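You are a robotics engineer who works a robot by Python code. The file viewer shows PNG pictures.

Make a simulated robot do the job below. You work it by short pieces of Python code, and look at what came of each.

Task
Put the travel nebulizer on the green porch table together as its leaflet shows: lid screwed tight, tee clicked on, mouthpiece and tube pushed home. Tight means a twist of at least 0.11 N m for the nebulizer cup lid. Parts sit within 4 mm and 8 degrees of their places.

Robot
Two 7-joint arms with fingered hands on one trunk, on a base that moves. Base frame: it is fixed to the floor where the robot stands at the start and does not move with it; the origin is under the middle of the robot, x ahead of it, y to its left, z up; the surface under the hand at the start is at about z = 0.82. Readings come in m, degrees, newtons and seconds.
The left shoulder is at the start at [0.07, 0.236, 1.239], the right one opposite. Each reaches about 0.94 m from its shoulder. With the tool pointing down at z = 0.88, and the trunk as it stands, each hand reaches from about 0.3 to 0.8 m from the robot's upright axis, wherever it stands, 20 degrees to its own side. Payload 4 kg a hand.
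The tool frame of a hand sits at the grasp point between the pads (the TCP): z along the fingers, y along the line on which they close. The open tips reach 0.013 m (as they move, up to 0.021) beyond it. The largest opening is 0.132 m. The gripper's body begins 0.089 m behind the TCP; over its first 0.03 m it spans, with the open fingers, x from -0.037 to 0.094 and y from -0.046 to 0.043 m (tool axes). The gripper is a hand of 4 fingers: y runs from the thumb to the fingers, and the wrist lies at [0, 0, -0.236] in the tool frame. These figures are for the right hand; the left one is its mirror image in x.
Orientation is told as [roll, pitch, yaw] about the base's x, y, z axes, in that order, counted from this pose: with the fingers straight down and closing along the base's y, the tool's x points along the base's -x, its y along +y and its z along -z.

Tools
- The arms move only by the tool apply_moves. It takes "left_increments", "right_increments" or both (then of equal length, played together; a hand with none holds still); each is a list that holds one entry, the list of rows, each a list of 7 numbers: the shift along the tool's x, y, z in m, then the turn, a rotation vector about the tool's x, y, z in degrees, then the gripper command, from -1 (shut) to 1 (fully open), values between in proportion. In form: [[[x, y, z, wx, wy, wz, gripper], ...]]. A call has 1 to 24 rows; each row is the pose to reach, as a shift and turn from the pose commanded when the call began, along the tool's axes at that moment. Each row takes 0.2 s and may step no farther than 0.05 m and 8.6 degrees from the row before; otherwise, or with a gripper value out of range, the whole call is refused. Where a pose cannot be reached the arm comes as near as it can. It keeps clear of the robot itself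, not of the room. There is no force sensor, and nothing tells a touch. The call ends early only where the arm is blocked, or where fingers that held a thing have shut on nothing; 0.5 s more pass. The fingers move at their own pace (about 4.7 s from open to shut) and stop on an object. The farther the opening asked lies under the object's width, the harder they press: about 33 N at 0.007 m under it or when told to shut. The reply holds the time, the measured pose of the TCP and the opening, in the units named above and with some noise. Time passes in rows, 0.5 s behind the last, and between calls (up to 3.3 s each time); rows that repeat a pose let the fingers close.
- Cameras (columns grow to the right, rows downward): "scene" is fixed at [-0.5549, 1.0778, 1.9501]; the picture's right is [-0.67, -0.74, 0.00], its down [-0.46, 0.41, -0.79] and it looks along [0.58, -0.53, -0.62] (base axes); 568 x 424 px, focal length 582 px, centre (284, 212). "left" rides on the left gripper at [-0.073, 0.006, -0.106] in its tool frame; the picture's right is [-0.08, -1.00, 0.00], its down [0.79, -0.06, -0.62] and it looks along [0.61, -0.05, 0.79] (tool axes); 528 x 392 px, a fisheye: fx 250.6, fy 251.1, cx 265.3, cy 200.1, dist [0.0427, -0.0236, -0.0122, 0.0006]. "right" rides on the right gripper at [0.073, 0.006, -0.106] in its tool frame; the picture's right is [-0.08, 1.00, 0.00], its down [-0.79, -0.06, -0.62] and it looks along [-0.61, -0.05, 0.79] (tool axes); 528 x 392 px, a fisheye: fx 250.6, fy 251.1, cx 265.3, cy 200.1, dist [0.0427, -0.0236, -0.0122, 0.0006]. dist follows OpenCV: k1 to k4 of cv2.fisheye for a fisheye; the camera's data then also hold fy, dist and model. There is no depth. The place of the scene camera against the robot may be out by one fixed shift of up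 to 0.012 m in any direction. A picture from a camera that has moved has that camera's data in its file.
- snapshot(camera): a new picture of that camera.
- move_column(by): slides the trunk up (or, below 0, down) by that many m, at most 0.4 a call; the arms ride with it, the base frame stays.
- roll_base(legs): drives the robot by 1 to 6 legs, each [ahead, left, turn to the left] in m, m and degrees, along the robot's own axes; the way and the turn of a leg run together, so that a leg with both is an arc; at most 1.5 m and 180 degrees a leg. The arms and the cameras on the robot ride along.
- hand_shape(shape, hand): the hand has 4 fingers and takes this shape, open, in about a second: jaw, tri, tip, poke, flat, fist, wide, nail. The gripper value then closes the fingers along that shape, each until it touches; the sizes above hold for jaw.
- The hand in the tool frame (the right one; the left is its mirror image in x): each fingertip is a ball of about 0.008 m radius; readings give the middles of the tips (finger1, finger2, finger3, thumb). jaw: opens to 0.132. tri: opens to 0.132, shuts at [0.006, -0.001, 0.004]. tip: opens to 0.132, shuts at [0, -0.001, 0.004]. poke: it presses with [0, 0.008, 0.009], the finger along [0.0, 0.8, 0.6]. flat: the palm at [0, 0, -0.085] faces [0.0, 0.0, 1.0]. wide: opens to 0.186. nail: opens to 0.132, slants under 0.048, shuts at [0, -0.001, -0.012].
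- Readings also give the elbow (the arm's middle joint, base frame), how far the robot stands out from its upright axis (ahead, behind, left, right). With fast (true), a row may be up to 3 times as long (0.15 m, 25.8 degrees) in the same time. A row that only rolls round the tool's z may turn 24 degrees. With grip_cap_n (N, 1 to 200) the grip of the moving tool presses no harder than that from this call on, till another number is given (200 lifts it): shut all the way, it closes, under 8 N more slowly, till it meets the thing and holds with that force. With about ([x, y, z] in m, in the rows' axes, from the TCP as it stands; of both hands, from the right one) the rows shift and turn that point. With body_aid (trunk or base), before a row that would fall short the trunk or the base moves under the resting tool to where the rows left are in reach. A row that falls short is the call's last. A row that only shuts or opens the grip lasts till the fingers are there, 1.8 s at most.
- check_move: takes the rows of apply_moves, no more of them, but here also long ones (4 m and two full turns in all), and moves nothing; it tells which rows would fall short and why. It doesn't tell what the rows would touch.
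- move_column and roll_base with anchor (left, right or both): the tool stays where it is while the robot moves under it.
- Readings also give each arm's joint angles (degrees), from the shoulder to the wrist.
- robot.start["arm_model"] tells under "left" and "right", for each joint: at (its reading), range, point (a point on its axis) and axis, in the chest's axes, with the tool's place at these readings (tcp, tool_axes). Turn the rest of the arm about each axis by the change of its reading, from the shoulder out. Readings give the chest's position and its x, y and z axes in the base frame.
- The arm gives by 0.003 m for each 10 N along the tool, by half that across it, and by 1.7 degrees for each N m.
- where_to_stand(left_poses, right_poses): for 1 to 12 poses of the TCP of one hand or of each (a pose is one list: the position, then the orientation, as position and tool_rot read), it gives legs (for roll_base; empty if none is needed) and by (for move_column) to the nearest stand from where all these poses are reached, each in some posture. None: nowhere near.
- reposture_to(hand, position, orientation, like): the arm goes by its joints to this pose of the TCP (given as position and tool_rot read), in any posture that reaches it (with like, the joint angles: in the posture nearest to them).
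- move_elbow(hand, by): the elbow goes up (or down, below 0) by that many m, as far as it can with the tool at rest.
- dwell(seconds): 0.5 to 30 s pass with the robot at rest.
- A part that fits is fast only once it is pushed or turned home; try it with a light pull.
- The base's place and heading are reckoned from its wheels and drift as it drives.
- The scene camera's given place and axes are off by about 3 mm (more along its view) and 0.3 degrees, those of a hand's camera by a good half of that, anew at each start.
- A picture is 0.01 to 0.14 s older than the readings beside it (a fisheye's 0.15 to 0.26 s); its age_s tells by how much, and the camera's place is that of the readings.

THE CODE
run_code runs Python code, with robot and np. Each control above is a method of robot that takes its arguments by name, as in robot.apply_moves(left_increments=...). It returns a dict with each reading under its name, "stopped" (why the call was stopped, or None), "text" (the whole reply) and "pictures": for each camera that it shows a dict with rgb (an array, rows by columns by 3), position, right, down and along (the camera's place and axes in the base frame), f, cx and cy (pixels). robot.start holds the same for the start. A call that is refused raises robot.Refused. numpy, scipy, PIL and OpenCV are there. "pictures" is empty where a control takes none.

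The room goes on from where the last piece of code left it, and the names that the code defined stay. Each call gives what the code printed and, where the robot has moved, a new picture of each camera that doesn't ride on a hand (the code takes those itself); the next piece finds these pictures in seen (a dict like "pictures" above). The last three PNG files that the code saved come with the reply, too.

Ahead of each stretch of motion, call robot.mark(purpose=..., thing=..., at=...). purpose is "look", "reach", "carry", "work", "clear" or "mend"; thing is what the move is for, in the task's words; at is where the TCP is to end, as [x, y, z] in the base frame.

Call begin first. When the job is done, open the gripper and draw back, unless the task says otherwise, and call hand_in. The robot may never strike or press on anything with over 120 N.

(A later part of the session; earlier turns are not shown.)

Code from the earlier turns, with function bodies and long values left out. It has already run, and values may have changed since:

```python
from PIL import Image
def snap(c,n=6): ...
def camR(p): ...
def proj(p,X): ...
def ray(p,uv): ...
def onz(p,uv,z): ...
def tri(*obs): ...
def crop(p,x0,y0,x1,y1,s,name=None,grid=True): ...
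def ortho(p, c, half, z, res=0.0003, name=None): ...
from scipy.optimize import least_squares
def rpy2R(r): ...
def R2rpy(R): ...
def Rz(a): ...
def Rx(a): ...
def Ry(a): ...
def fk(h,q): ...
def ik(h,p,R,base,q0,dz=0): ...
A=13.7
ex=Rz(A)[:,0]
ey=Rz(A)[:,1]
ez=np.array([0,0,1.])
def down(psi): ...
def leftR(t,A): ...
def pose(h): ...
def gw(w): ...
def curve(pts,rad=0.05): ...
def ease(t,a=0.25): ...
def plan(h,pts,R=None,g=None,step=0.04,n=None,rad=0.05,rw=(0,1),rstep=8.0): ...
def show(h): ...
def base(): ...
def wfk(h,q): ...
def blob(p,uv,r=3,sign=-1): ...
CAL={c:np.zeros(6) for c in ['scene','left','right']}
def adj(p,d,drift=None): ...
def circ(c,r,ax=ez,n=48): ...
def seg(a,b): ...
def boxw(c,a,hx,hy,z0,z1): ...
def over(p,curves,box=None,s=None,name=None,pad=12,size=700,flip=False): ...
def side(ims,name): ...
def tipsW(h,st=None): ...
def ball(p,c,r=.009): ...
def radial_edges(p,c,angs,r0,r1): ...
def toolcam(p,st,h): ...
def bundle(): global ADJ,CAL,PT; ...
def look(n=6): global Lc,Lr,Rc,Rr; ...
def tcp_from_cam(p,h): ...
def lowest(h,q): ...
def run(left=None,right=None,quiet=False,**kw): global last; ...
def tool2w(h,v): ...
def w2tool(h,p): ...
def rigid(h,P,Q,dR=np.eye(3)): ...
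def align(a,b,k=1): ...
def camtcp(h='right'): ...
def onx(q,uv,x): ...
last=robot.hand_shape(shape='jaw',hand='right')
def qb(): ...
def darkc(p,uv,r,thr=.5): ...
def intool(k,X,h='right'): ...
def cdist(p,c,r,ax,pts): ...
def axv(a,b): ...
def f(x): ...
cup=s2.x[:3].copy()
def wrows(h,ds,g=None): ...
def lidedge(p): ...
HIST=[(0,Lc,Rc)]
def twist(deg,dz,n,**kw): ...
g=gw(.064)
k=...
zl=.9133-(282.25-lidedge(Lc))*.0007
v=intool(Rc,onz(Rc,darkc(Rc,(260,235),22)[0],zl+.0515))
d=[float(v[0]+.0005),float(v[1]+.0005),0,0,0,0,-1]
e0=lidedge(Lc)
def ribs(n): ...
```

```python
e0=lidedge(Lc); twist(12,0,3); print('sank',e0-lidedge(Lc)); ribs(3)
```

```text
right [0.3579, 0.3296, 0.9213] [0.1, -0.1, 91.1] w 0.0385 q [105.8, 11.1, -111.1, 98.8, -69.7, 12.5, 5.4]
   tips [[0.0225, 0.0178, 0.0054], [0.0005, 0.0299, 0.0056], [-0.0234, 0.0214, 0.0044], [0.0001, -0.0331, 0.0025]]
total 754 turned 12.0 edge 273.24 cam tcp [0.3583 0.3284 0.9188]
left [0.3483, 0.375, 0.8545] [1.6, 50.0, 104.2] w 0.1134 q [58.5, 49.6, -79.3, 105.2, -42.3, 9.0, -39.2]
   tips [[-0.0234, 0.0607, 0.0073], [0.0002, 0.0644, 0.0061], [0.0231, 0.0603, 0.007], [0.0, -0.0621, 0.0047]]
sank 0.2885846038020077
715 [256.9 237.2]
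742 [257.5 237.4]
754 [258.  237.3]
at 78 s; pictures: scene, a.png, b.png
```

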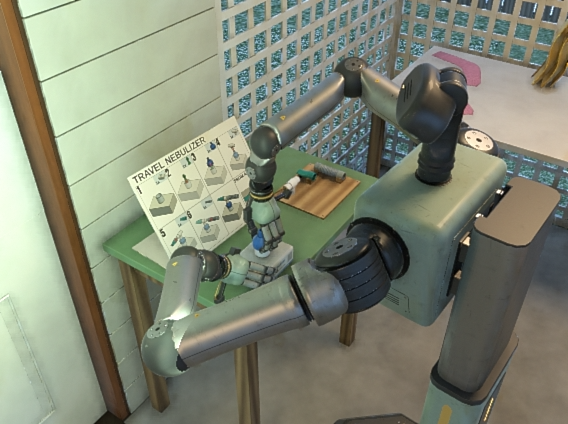

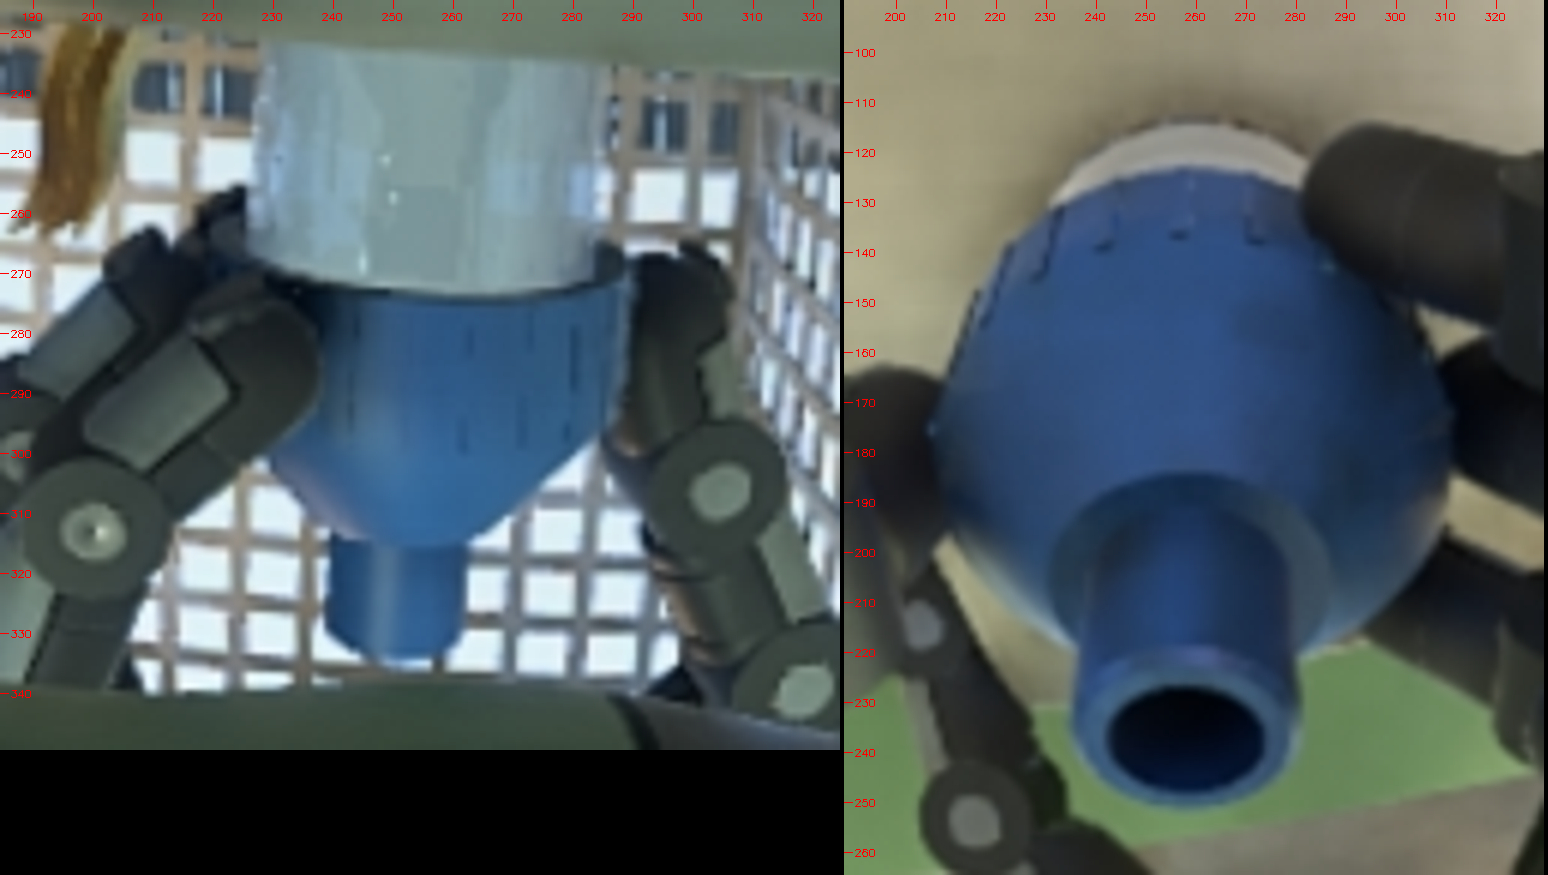

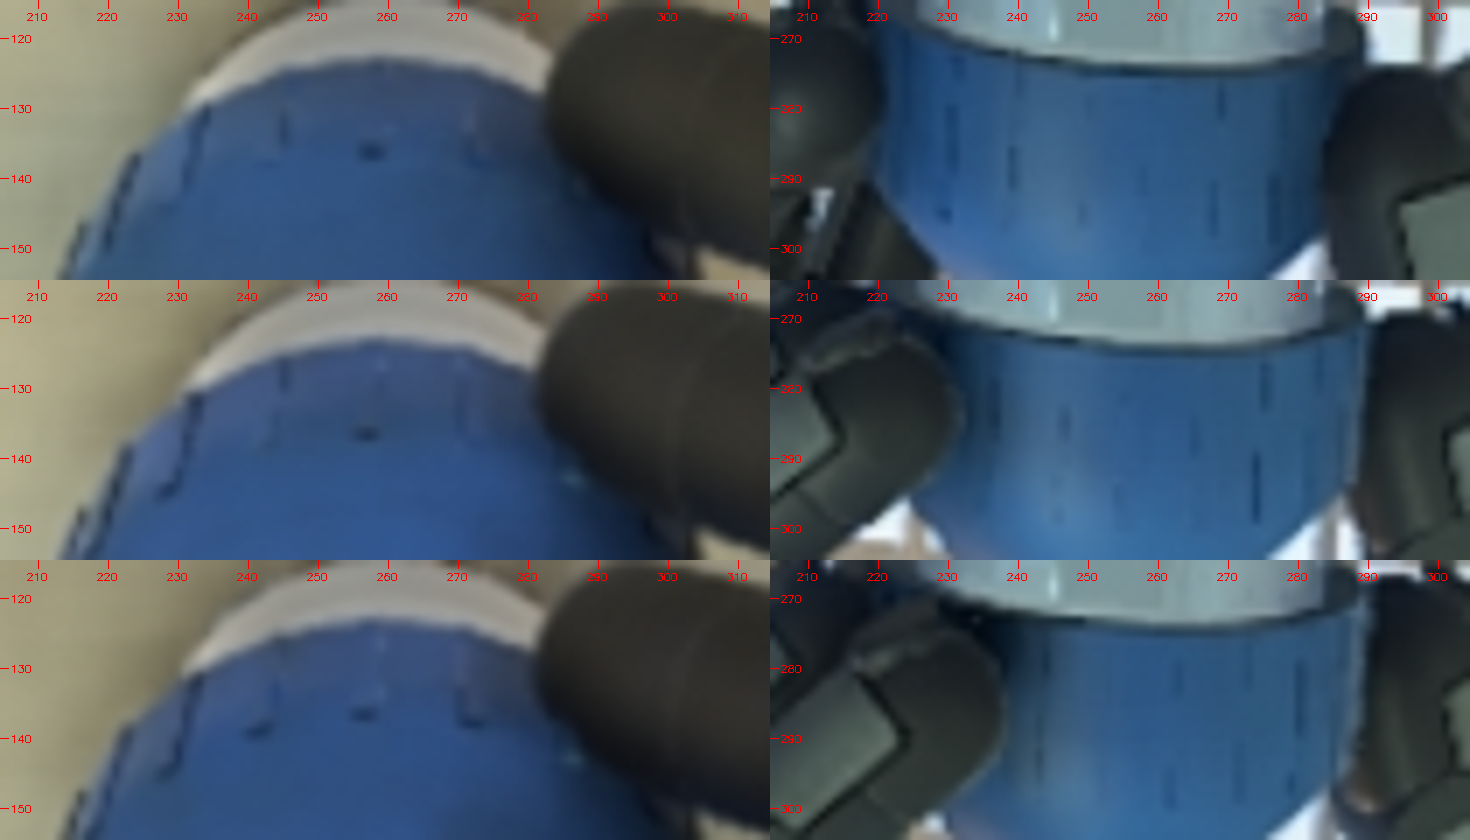

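```python
e0=lidedge(Lc); twist(42,.0002,5); print('sank',e0-lidedge(Lc)); ribs(3)
```

```text
right [0.3577, 0.3265, 0.9205] [0.1, 0.1, 49.3] w 0.0383 q [104.8, 11.6, -109.7, 99.0, -71.4, 11.6, 46.8]
   tips [[0.0232, 0.014, 0.0038], [-0.0004, 0.0309, 0.0051], [-0.0229, 0.0246, 0.0058], [-0.0006, -0.0319, 0.0025]]
total 796 turned 41.8 edge 273.55 cam tcp [0.3558 0.3255 0.9205]
left [0.3483, 0.375, 0.8545] [1.6, 50.0, 104.2] w 0.1134 q [58.6, 49.7, -79.2, 105.1, -42.3, 9.2, -39.2]
   tips [[-0.0234, 0.0607, 0.0073], [0.0002, 0.0644, 0.0061], [0.0231, 0.0603, 0.007], [0.0, -0.0621, 0.0047]]
sank -0.31005985884036136
742 [257.5 237.4]
754 [258.  237.3]
796 [262.2 242.5]
at 79 s; pictures: scene, a.png, b.png
```

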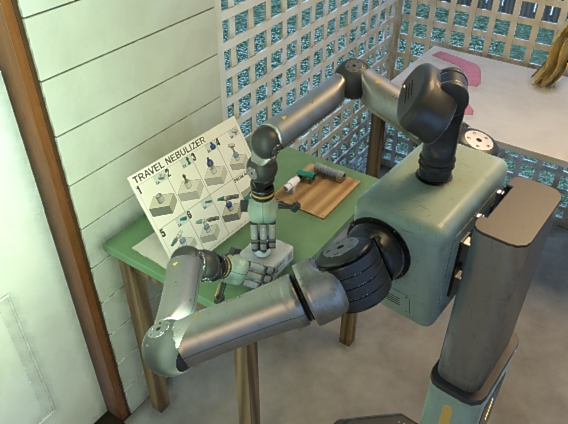

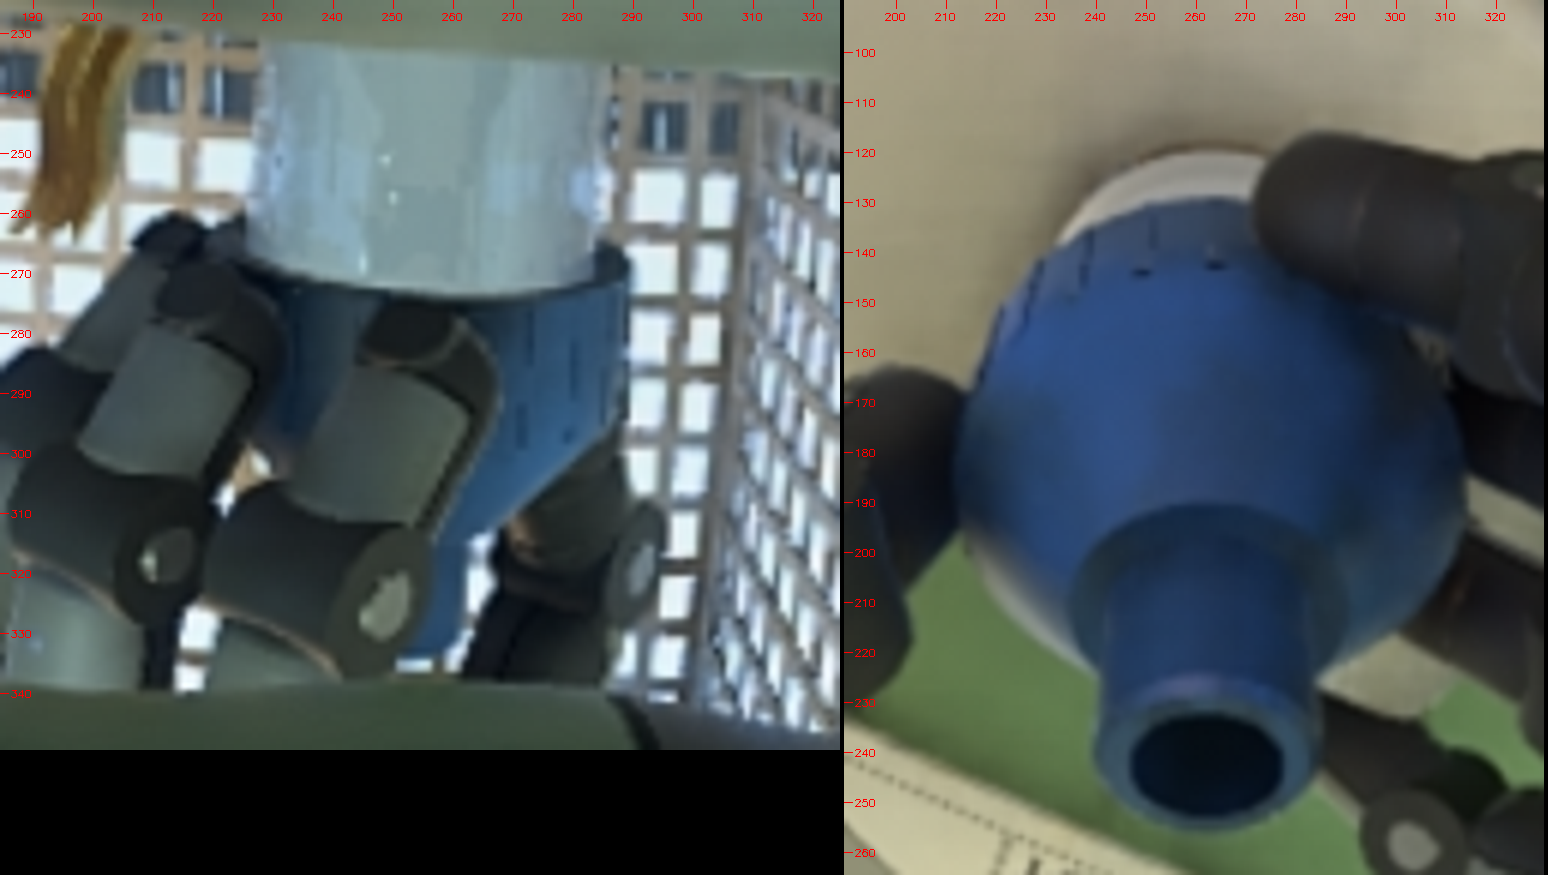

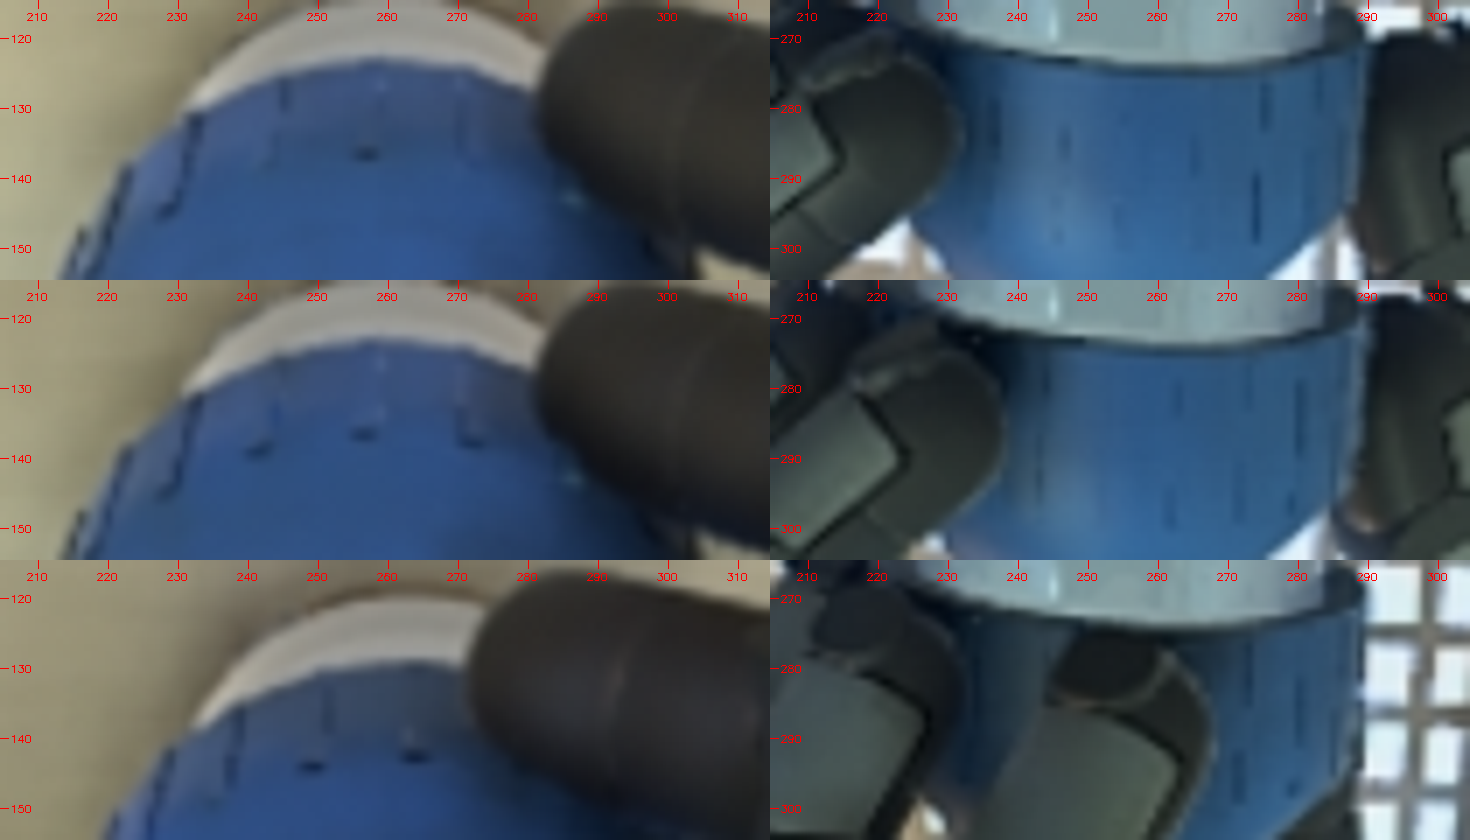

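```python
e0=lidedge(Lc); twist(9,0,2); print('sank',e0-lidedge(Lc)); ribs(3)
```

```text
right [0.3549, 0.3259, 0.9204] [0.0, 0.1, 40.8] w 0.0376 q [106.1, 11.1, -111.4, 99.4, -69.6, 12.6, 56.3]
   tips [[0.0233, 0.0137, 0.0032], [-0.0002, 0.0299, 0.0047], [-0.0234, 0.025, 0.0042], [0.0002, -0.0311, 0.0036]]
total 805 turned 8.5 edge 273.35 cam tcp [0.3548 0.3249 0.9196]
left [0.3483, 0.375, 0.8545] [1.6, 50.0, 104.2] w 0.1134 q [58.6, 49.6, -79.3, 105.0, -42.3, 9.3, -39.2]
   tips [[-0.0234, 0.0607, 0.0073], [0.0002, 0.0644, 0.0061], [0.0231, 0.0603, 0.007], [0.0, -0.0621, 0.0047]]
sank 0.19677505447276644
754 [258.  237.3]
796 [262.2 242.5]
805 [261.2 245.4]
at 80 s; pictures: scene, a.png, b.png
```

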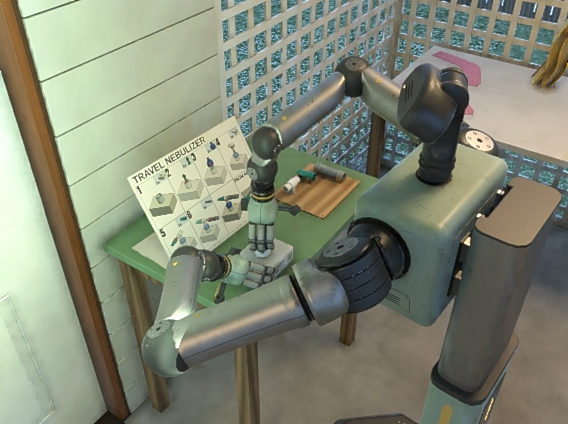

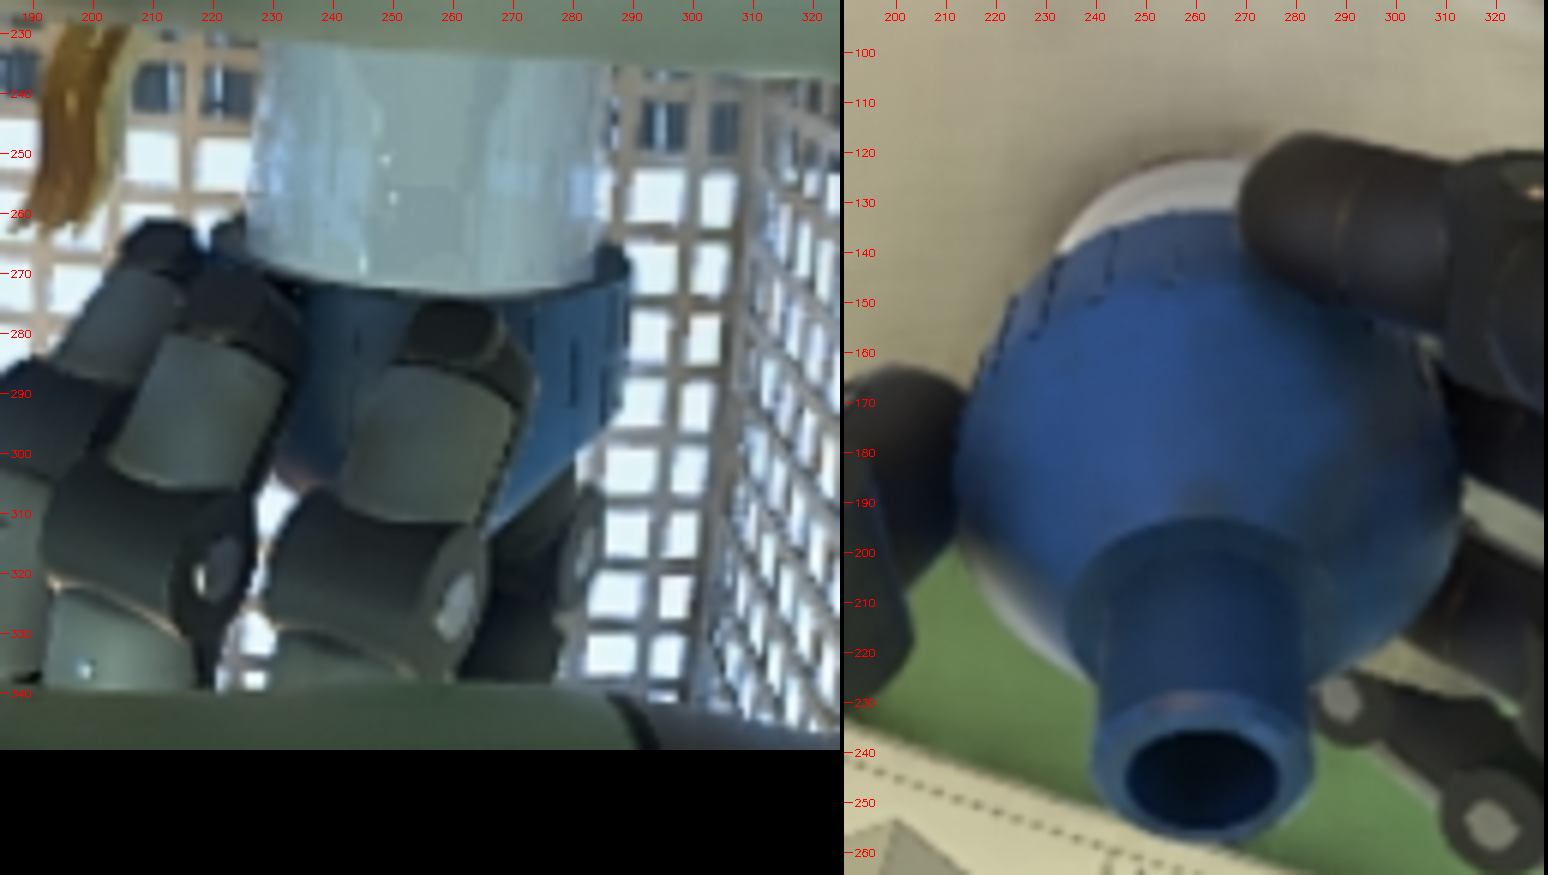

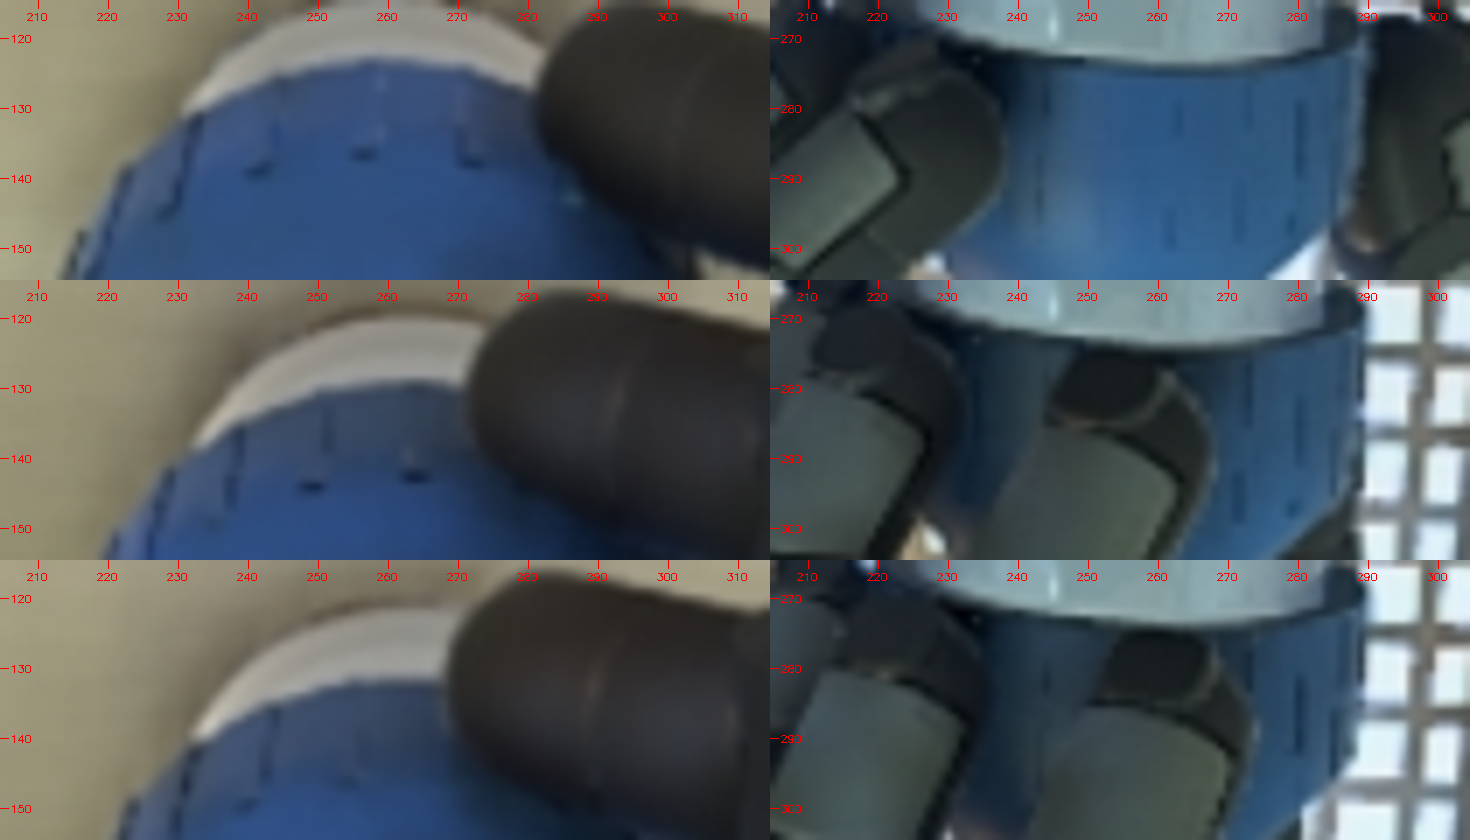

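```python
robot.mark(purpose='clear',thing='nebulizer cup lid',at=[cup[0],cup[1],0.99])
y0=last['right_tool_rot'][2]; Rb=Rc
run(right=[[0,0,0,0,0,0,gw(.066)]]); look(); print('spring back',y0-last['right_tool_rot'][2],R2rpy(tcp_from_cam(Rb,'right')[1])[2]-R2rpy(tcp_from_cam(Rc,'right')[1])[2])
HIST.append((805,Lc,Rc)); ribs(2); Rlid=Rc; Llid=Lc
def sil(p,c,ax,r,pts):
    # distance of rays from axis minus r, in mm
    out=[]
    for uv in pts:
        d=ray(p,uv); n=np.cross(d,ax); n/=np.linalg.norm(n); out.append((abs(n@(c-p['position']))-r)*1000)
    return np.array(out)
def f(x):
    c=x[:3]; ax=Rz(x[3])[:,1]; rb,hb,ra,ha,rs=x[4:9]; b=np.r_[c[:2],.8272]
    return np.concatenate([sil(ADJ['R3'],c,ax,rb,[(246,218.3),(282,216.3),(248,256),(285,254.6)]),sil(ADJ['R2'],c,ax,rb,[(252,179.5),(282,177.6),(255,210.5),(284,208.7)]),
     sil(ADJ['R3'],c,ax,ra,[(222,222.3),(308,218.7),(222,253.5),(310,249.7)]),sil(ADJ['R2'],c,ax,ra,[(232,183.6),(303,179),(233,209),(304,204.5)]),
     cdist(ADJ['R3'],c+ax*hb,rb,ax,[(286,238)]),cdist(ADJ['R3'],c-ax*hb,rb,ax,[(242.8,238)]),
     cdist(ADJ['R3'],c+ax*ha,ra-.001,ax,[(315,235)]),cdist(ADJ['R3'],c-ax*ha,ra-.001,ax,[(215.2,237)]),
     cdist(ADJ['R3'],b,rs,ez,[(266,193)]),cdist(ADJ['R2'],b,rs,ez,[(267,162.2)]),sil(ADJ['R3'],c,ez,rs,[(249.3,213),(281.5,212)]),
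     proj(ADJ['R7'],c-ax*ha)-[86.5,211.8],proj(ADJ['R6'],c-ax*ha)-[132.5,158.5],(c+ax*ha-PT['teeL'])*700])
s=least_squares(f,[.5605,.033,.8625,13.7,.013,.014,.011,.035,.012],x_scale=[.001]*3+[1]+[.001]*5); print(s.x,s.fun.round(1)); TEE=s.x
def teeW(c,ax,up=ez):
    rb,hb,ra,ha,rs=TEE[4:9]; return [circ(c+k*ax*hb,rb,ax) for k in (1,-1)]+[circ(c+k*ax*ha,ra-.0005,ax) for k in (1,-1)]+[circ(c-up*(TEE[2]-.8272),rs,up)]
side([over(ADJ[k],teeW(TEE[:3],Rz(TEE[3])[:,1]),size=520,pad=6) for k in ['R3','R6','R7','R1']],'a.png')
```

```text
right [0.3572, 0.3286, 0.9215] [-0.1, 0.1, 40.0] w 0.0666 q [106.1, 10.7, -111.3, 98.8, -69.7, 12.8, 56.8]
   tips [[0.023, 0.0411, 0.0047], [0.0001, 0.0407, 0.0048], [-0.0233, 0.0405, 0.0049], [-0.0004, -0.0435, 0.0041]]
spring back 0.7999999999999972 0.7450451147498782
805 [261.2 245.4]
805 [257.8 239.4]
[ 0.5606  0.0333  0.8621 13.1895  0.0137  0.0143  0.0112  0.0341  0.0125] [-0.2  0.1  0.  -0.  -0.2 -0.1  0.3  0.1 -0.1 -0.1  0.3 -0.2 -0.2  0.1  0.3 -0.2 -0.1  0.1  0.  -0.  -0.1 -0.3  0.2  0.1 -1.5  0.   0.7  0.2  0.2 -0.2 -0.3]
at 82 s; pictures: scene, b.png, a.png
```

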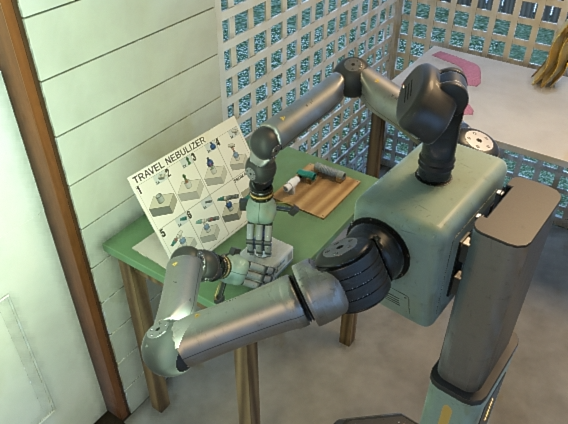

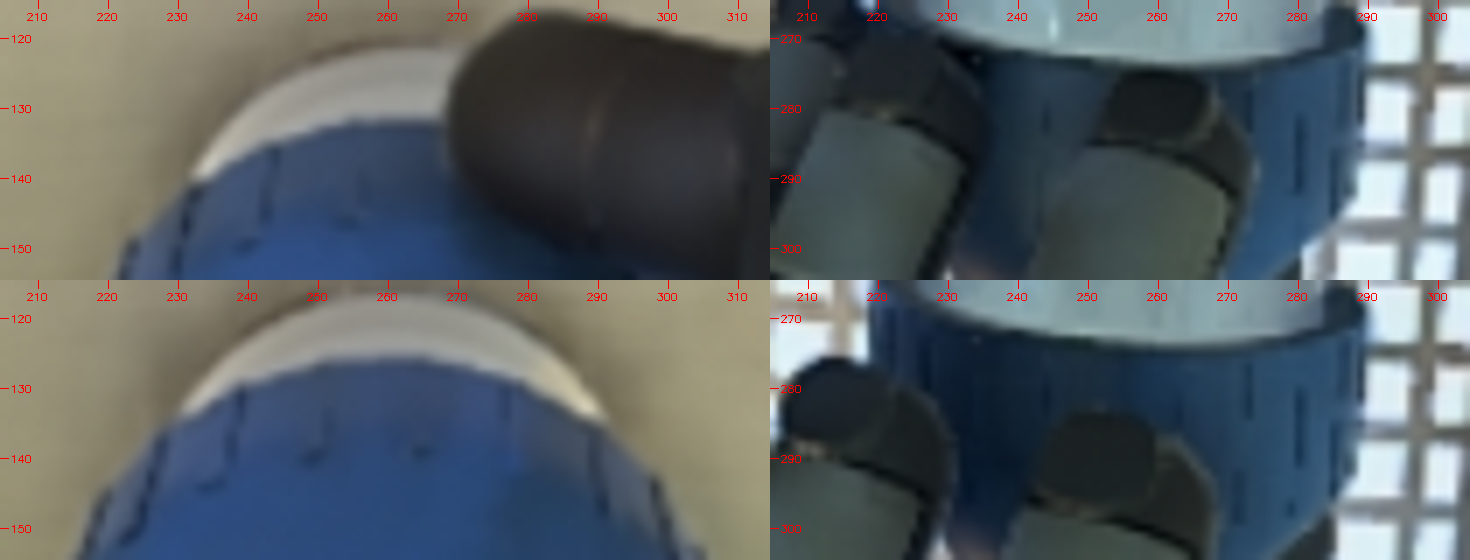

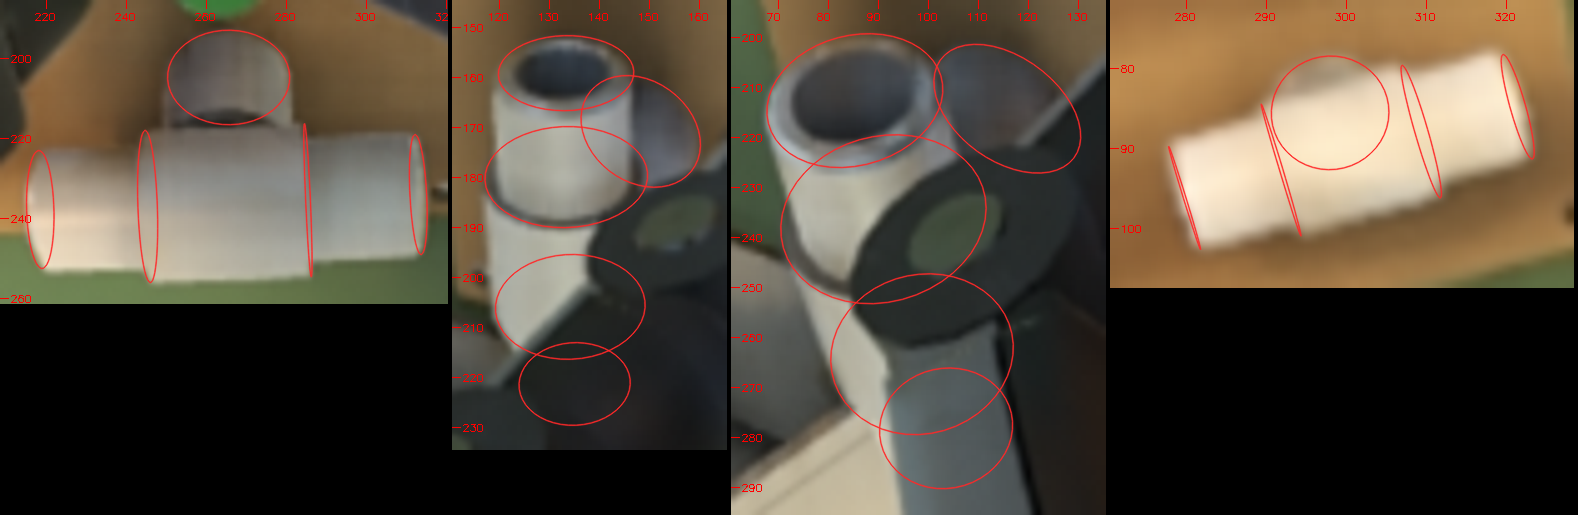

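```python
spig0=onz(Rlid,darkc(Rlid,(260,238),22)[0],.907+.0515); print(spig0)
tee=TEE[:3].copy(); Rt=down(90+TEE[3]); t,R=pose('right')
robot.mark(purpose='reach',thing='tee',at=[tee[0],tee[1],0.867])
rr=plan('right',[np.r_[t[:2],1.01],np.r_[tee[:2]-.01*ex[:2],0.97],np.r_[tee[:2],0.905]],Rt,gw(.048),n=17,rad=.04,rw=(.2,.95))
for i in range(4): rr[i][6]=gw(.066)
run(right=rr)
L10,R10=look()
over(Rc,teeW(tee,Rz(TEE[3])[:,1]),name='a.png'); crop(Rc,0,0,528,392,2,'c.png'); crop(Lc,205,255,305,345,8,'b.png')
print(intool(Rc,tee))
```

```text
[0.3597 0.3289 0.9585]
right [0.5586, 0.0327, 0.9028] [0.2, -0.4, 103.4] w 0.0482 q [104.2, 33.5, -125.5, 67.0, -68.6, 21.8, -59.9]
   tips [[0.023, 0.0326, 0.0052], [0.0001, 0.0315, 0.006], [-0.0229, 0.033, 0.0053], [0.0002, -0.0337, 0.004]]
[-0.0003 -0.0022  0.0401]
at 86 s; pictures: scene, a.png, c.png, b.png
```

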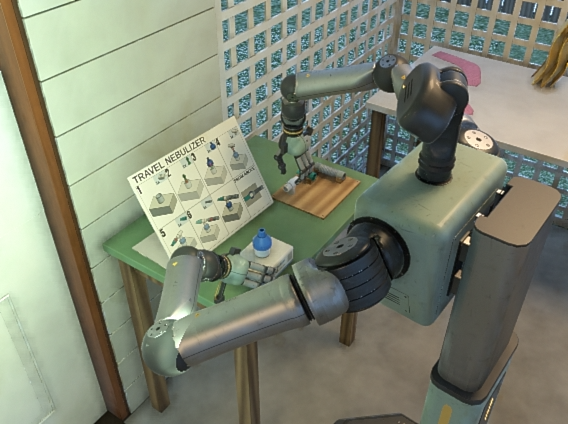

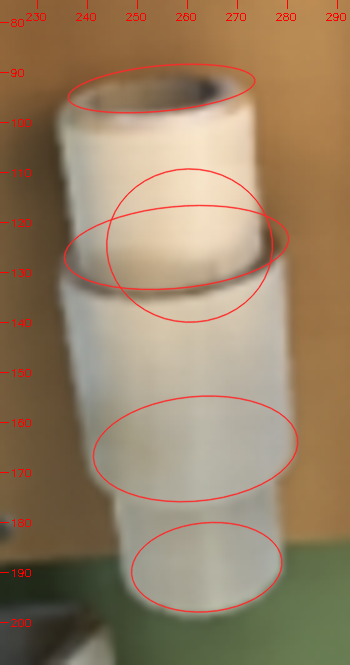

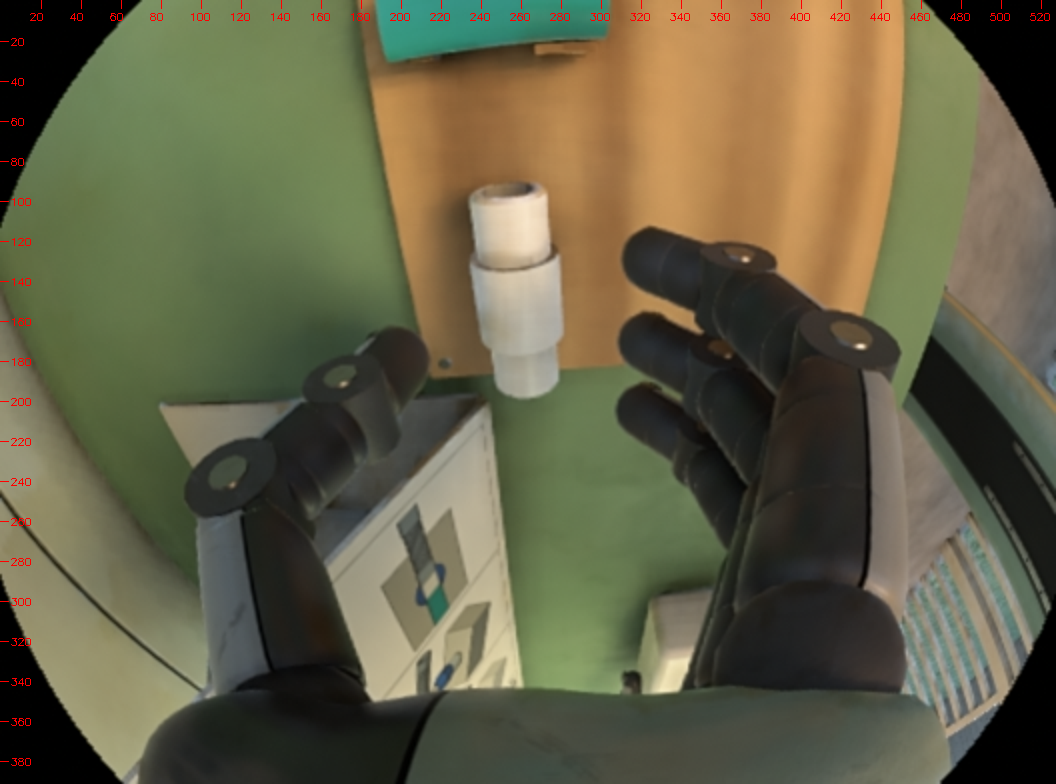

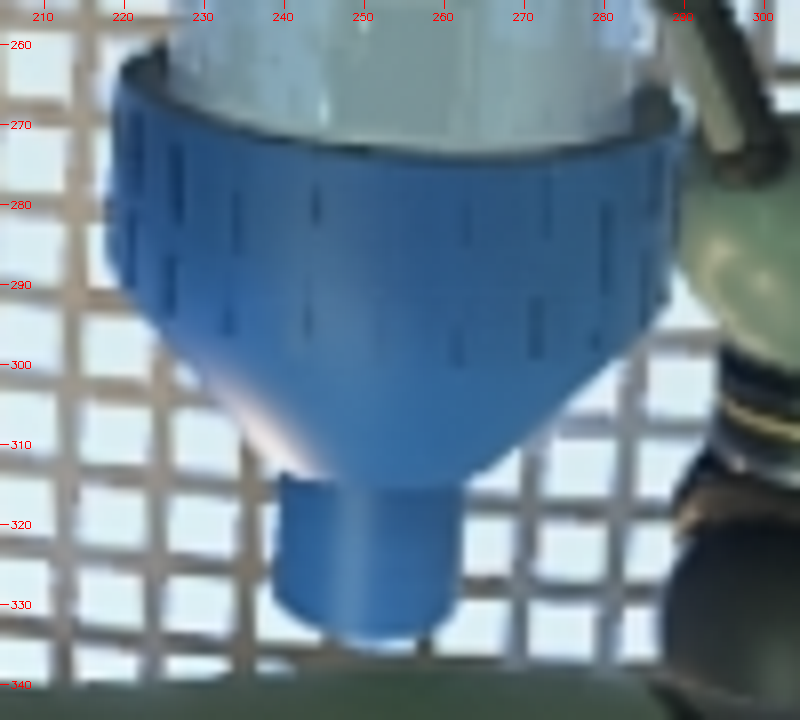

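```python
d=np.array([-.0008,-.0022,.0352])
rr=[[*map(float,d*[min(1,2*u),min(1,2*u),u]),0,0,0,gw(.040)] for u in [.15,.42,.7,.92,1]]+[[*map(float,d),0,0,0,-1]]*2
run(right=rr,grip_cap_n=20)
L11,R11=look()
side([over(Rc,teeW(tee,Rz(TEE[3])[:,1]),box=(170,80,360,270),s=4),crop(Rc,170,80,360,270,4)],'a.png'); print(intool(Rc,tee))
```

```text
right [0.563, 0.0351, 0.8669] [0.2, -0.4, 103.4] w 0.0208 q [100.1, 32.0, -125.6, 63.9, -65.7, 21.0, -60.2]
   tips [[0.0237, 0.0166, 0.0051], [0.0004, 0.0198, 0.0053], [-0.0236, 0.0169, 0.0062], [-0.0007, -0.0185, 0.0029]]
[0.0012 0.0024 0.0043]
at 90 s; pictures: scene, a.png
```

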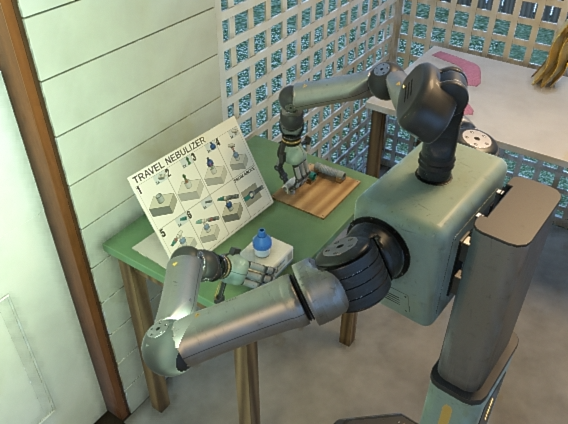

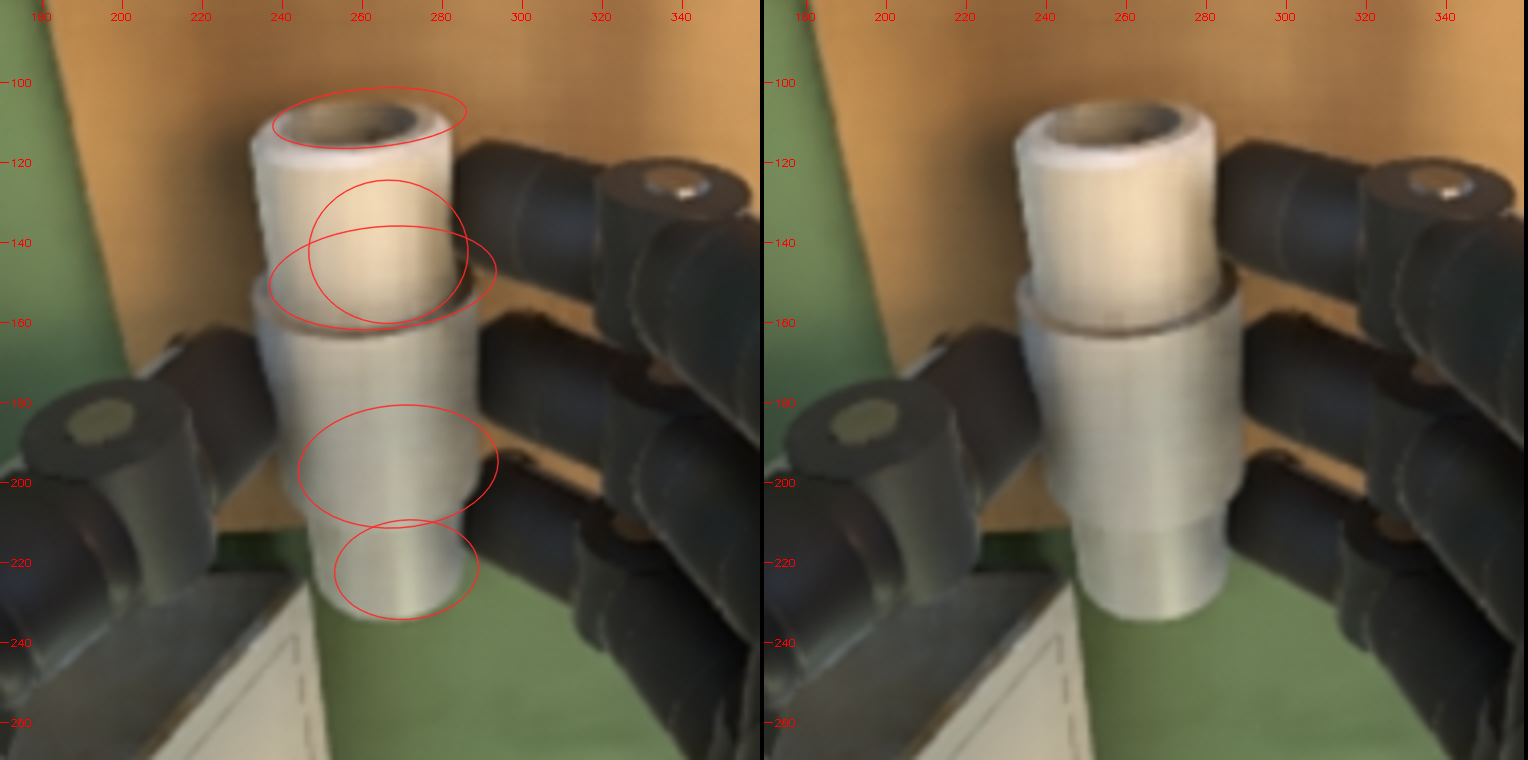

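```python
t,R=pose('right'); spig=np.array([0.3592,0.3286,0.9585]); way=spig-ey*.065; way[2]=1.008
robot.mark(purpose='carry',thing='tee',at=[spig[0],spig[1],0.982])
run(right=plan('right',[np.r_[t[:2],0.97],way-ey*.07,way],down(90+A),n=15,rad=.06))
L12,R12=look(); S12=adj(snap('scene',10),CAL['scene'])
side([crop(Lc,205,285,305,345,9),crop(Rc,170,80,360,300,4)],'a.png'); crop(S12,240,190,300,265,10,'b.png')
```

```text
right [0.3744, 0.2665, 1.008] [-0.1, -0.1, 103.2] w 0.0207 q [118.7, 20.5, -112.9, 105.6, -70.9, 22.3, -10.3]
   tips [[0.0237, 0.0166, 0.0051], [0.0003, 0.0191, 0.0053], [-0.0222, 0.0174, 0.0045], [-0.0001, -0.0201, 0.0032]]
at 94 s; pictures: scene, a.png, b.png
```

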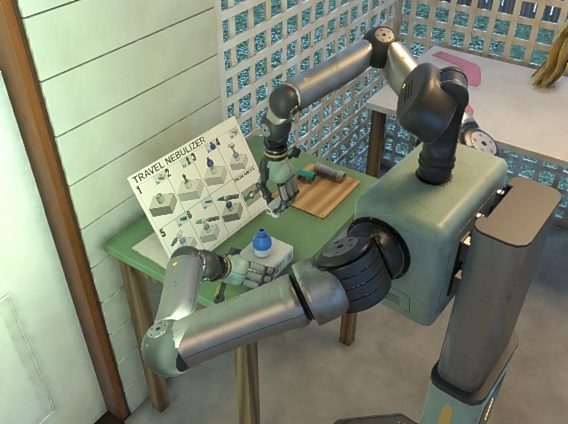

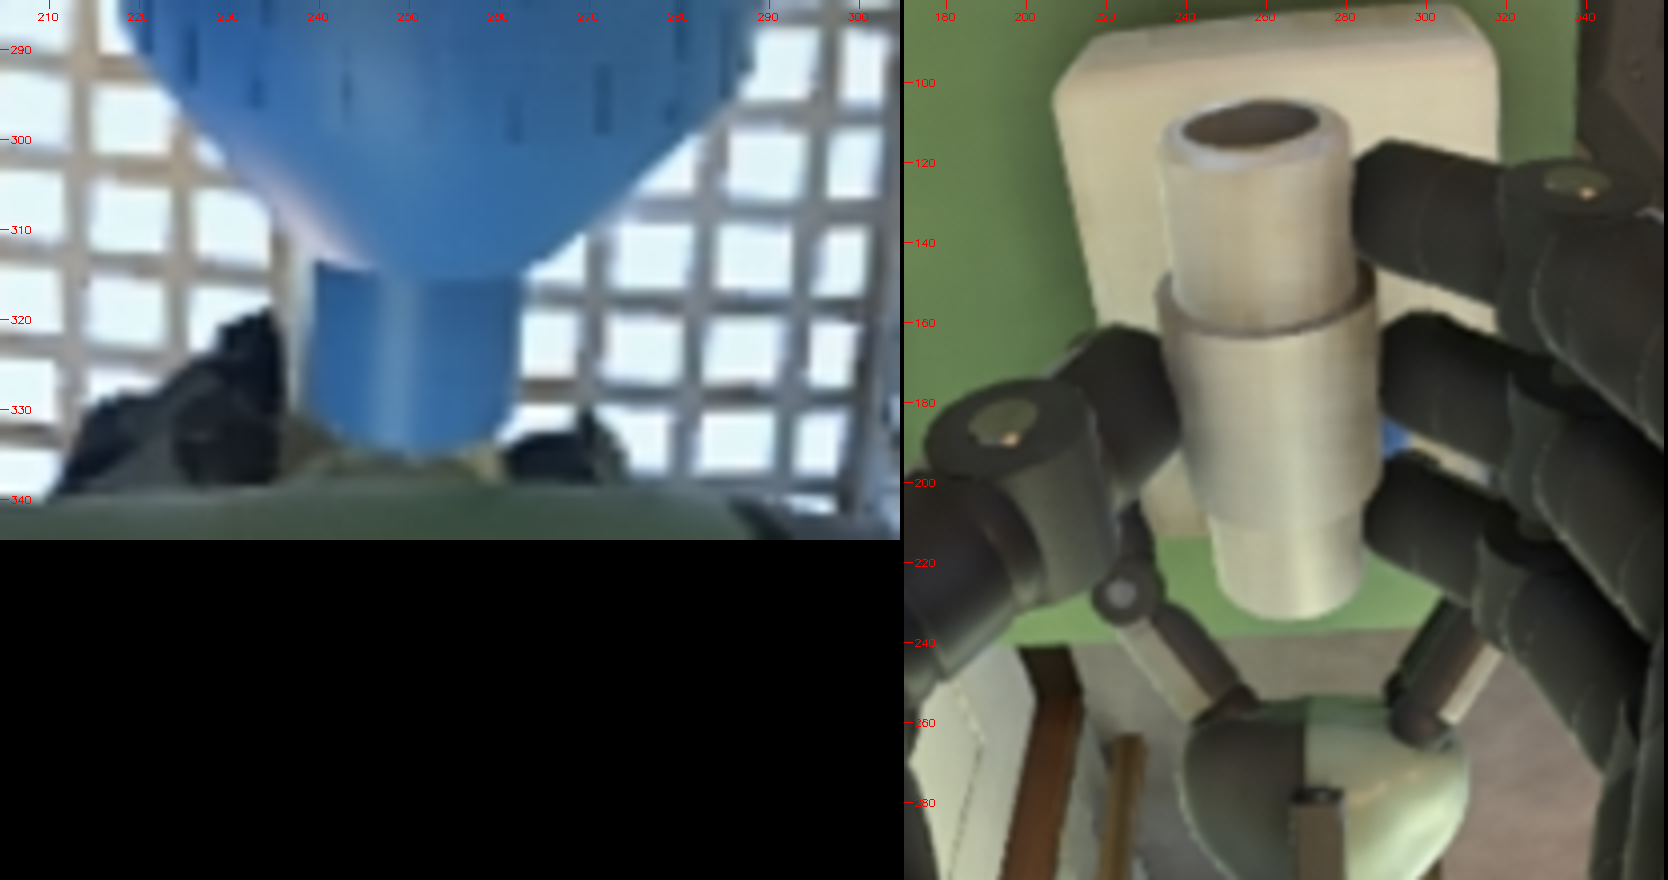

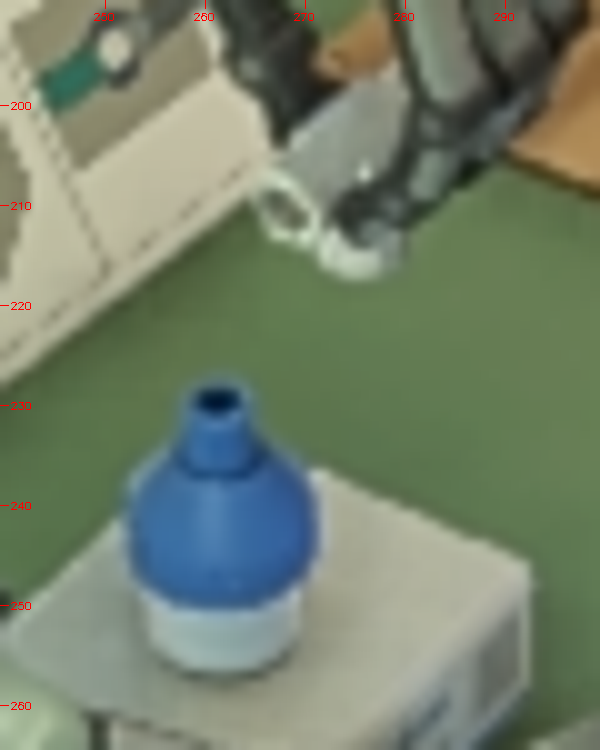

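```python
rb,hb,ra,ha,rs=TEE[4:9]; HS=TEE[2]-.8272
def teeframe(x):
    R=Rz(x[3])@Rx(x[4])@Ry(x[5]); return x[:3],R[:,1],R[:,2]
def f(x):
    c,ax,up=teeframe(x)
    return np.concatenate([sil(Rc,c,ax,ra,[(233.8,120),(281.3,120),(246.7,218),(284.3,216)]),sil(Rc,c,ax,rb,[(233,156),(288.2,153),(241.3,198),(289,192)]),
      proj(Rc,c-ax*ha)-[256.2,110.7],cdist(Rc,c-ax*hb,rb,ax,[(260,164.2)]),cdist(Rc,c+ax*hb,rb,ax,[(264,211.5)]),cdist(Rc,c+ax*(ha-.001),ra,ax,[(266,234.3)]),
      [(intool(Rc,c)[2]-.0045)*700]])
x0=np.r_[tool2w('right',[0,0,.0045]),A,0,0]
s=least_squares(lambda x:f(np.r_[x,0]),x0[:5],x_scale=[.001]*3+[1,1]); print(s.x,s.fun.round(1),intool(Rc,s.x[:3]))
ims=[];ims2=[]
for roll in [0,4]:
    c,ax,up=teeframe(np.r_[s.x,roll]); print(roll,sil(Lc,c,up,rs,[(235,310),(235.3,319),(235.7,327)]))
    W=teeW(c,ax,up)+[circ(spig,.009),circ(spig-ez*.0175,.009)]+[seg(c+k*rs*np.cross(ax,up),c+k*rs*np.cross(ax,up)-up*HS) for k in(1,-1)]
    ims.append(over(Lc,W,box=(215,295,285,345),s=11)); ims2.append(over(S12,W,box=(250,195,295,245),s=14))
side(ims,'a.png'); side(ims2,'b.png')
side([over(Rc,boxw(spig,a,.054,.074,.825,.874),size=800) for a in (A,A+2)],'c.png')
```

```text
[ 0.3728  0.2663  1.0026 12.9065 -0.9531] [-0.6 -0.4  0.3 -0.5 -0.2 -0.  -1.   0.   0.3  0.   0.4 -0.7  0.4  0.5] [ 0.     -0.0001  0.0052]
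0 [ 0.7599 -0.0235 -0.853 ]
4 [-1.4924 -1.5636 -1.742 ]
at 94 s; pictures: a.png, b.png, c.png
```

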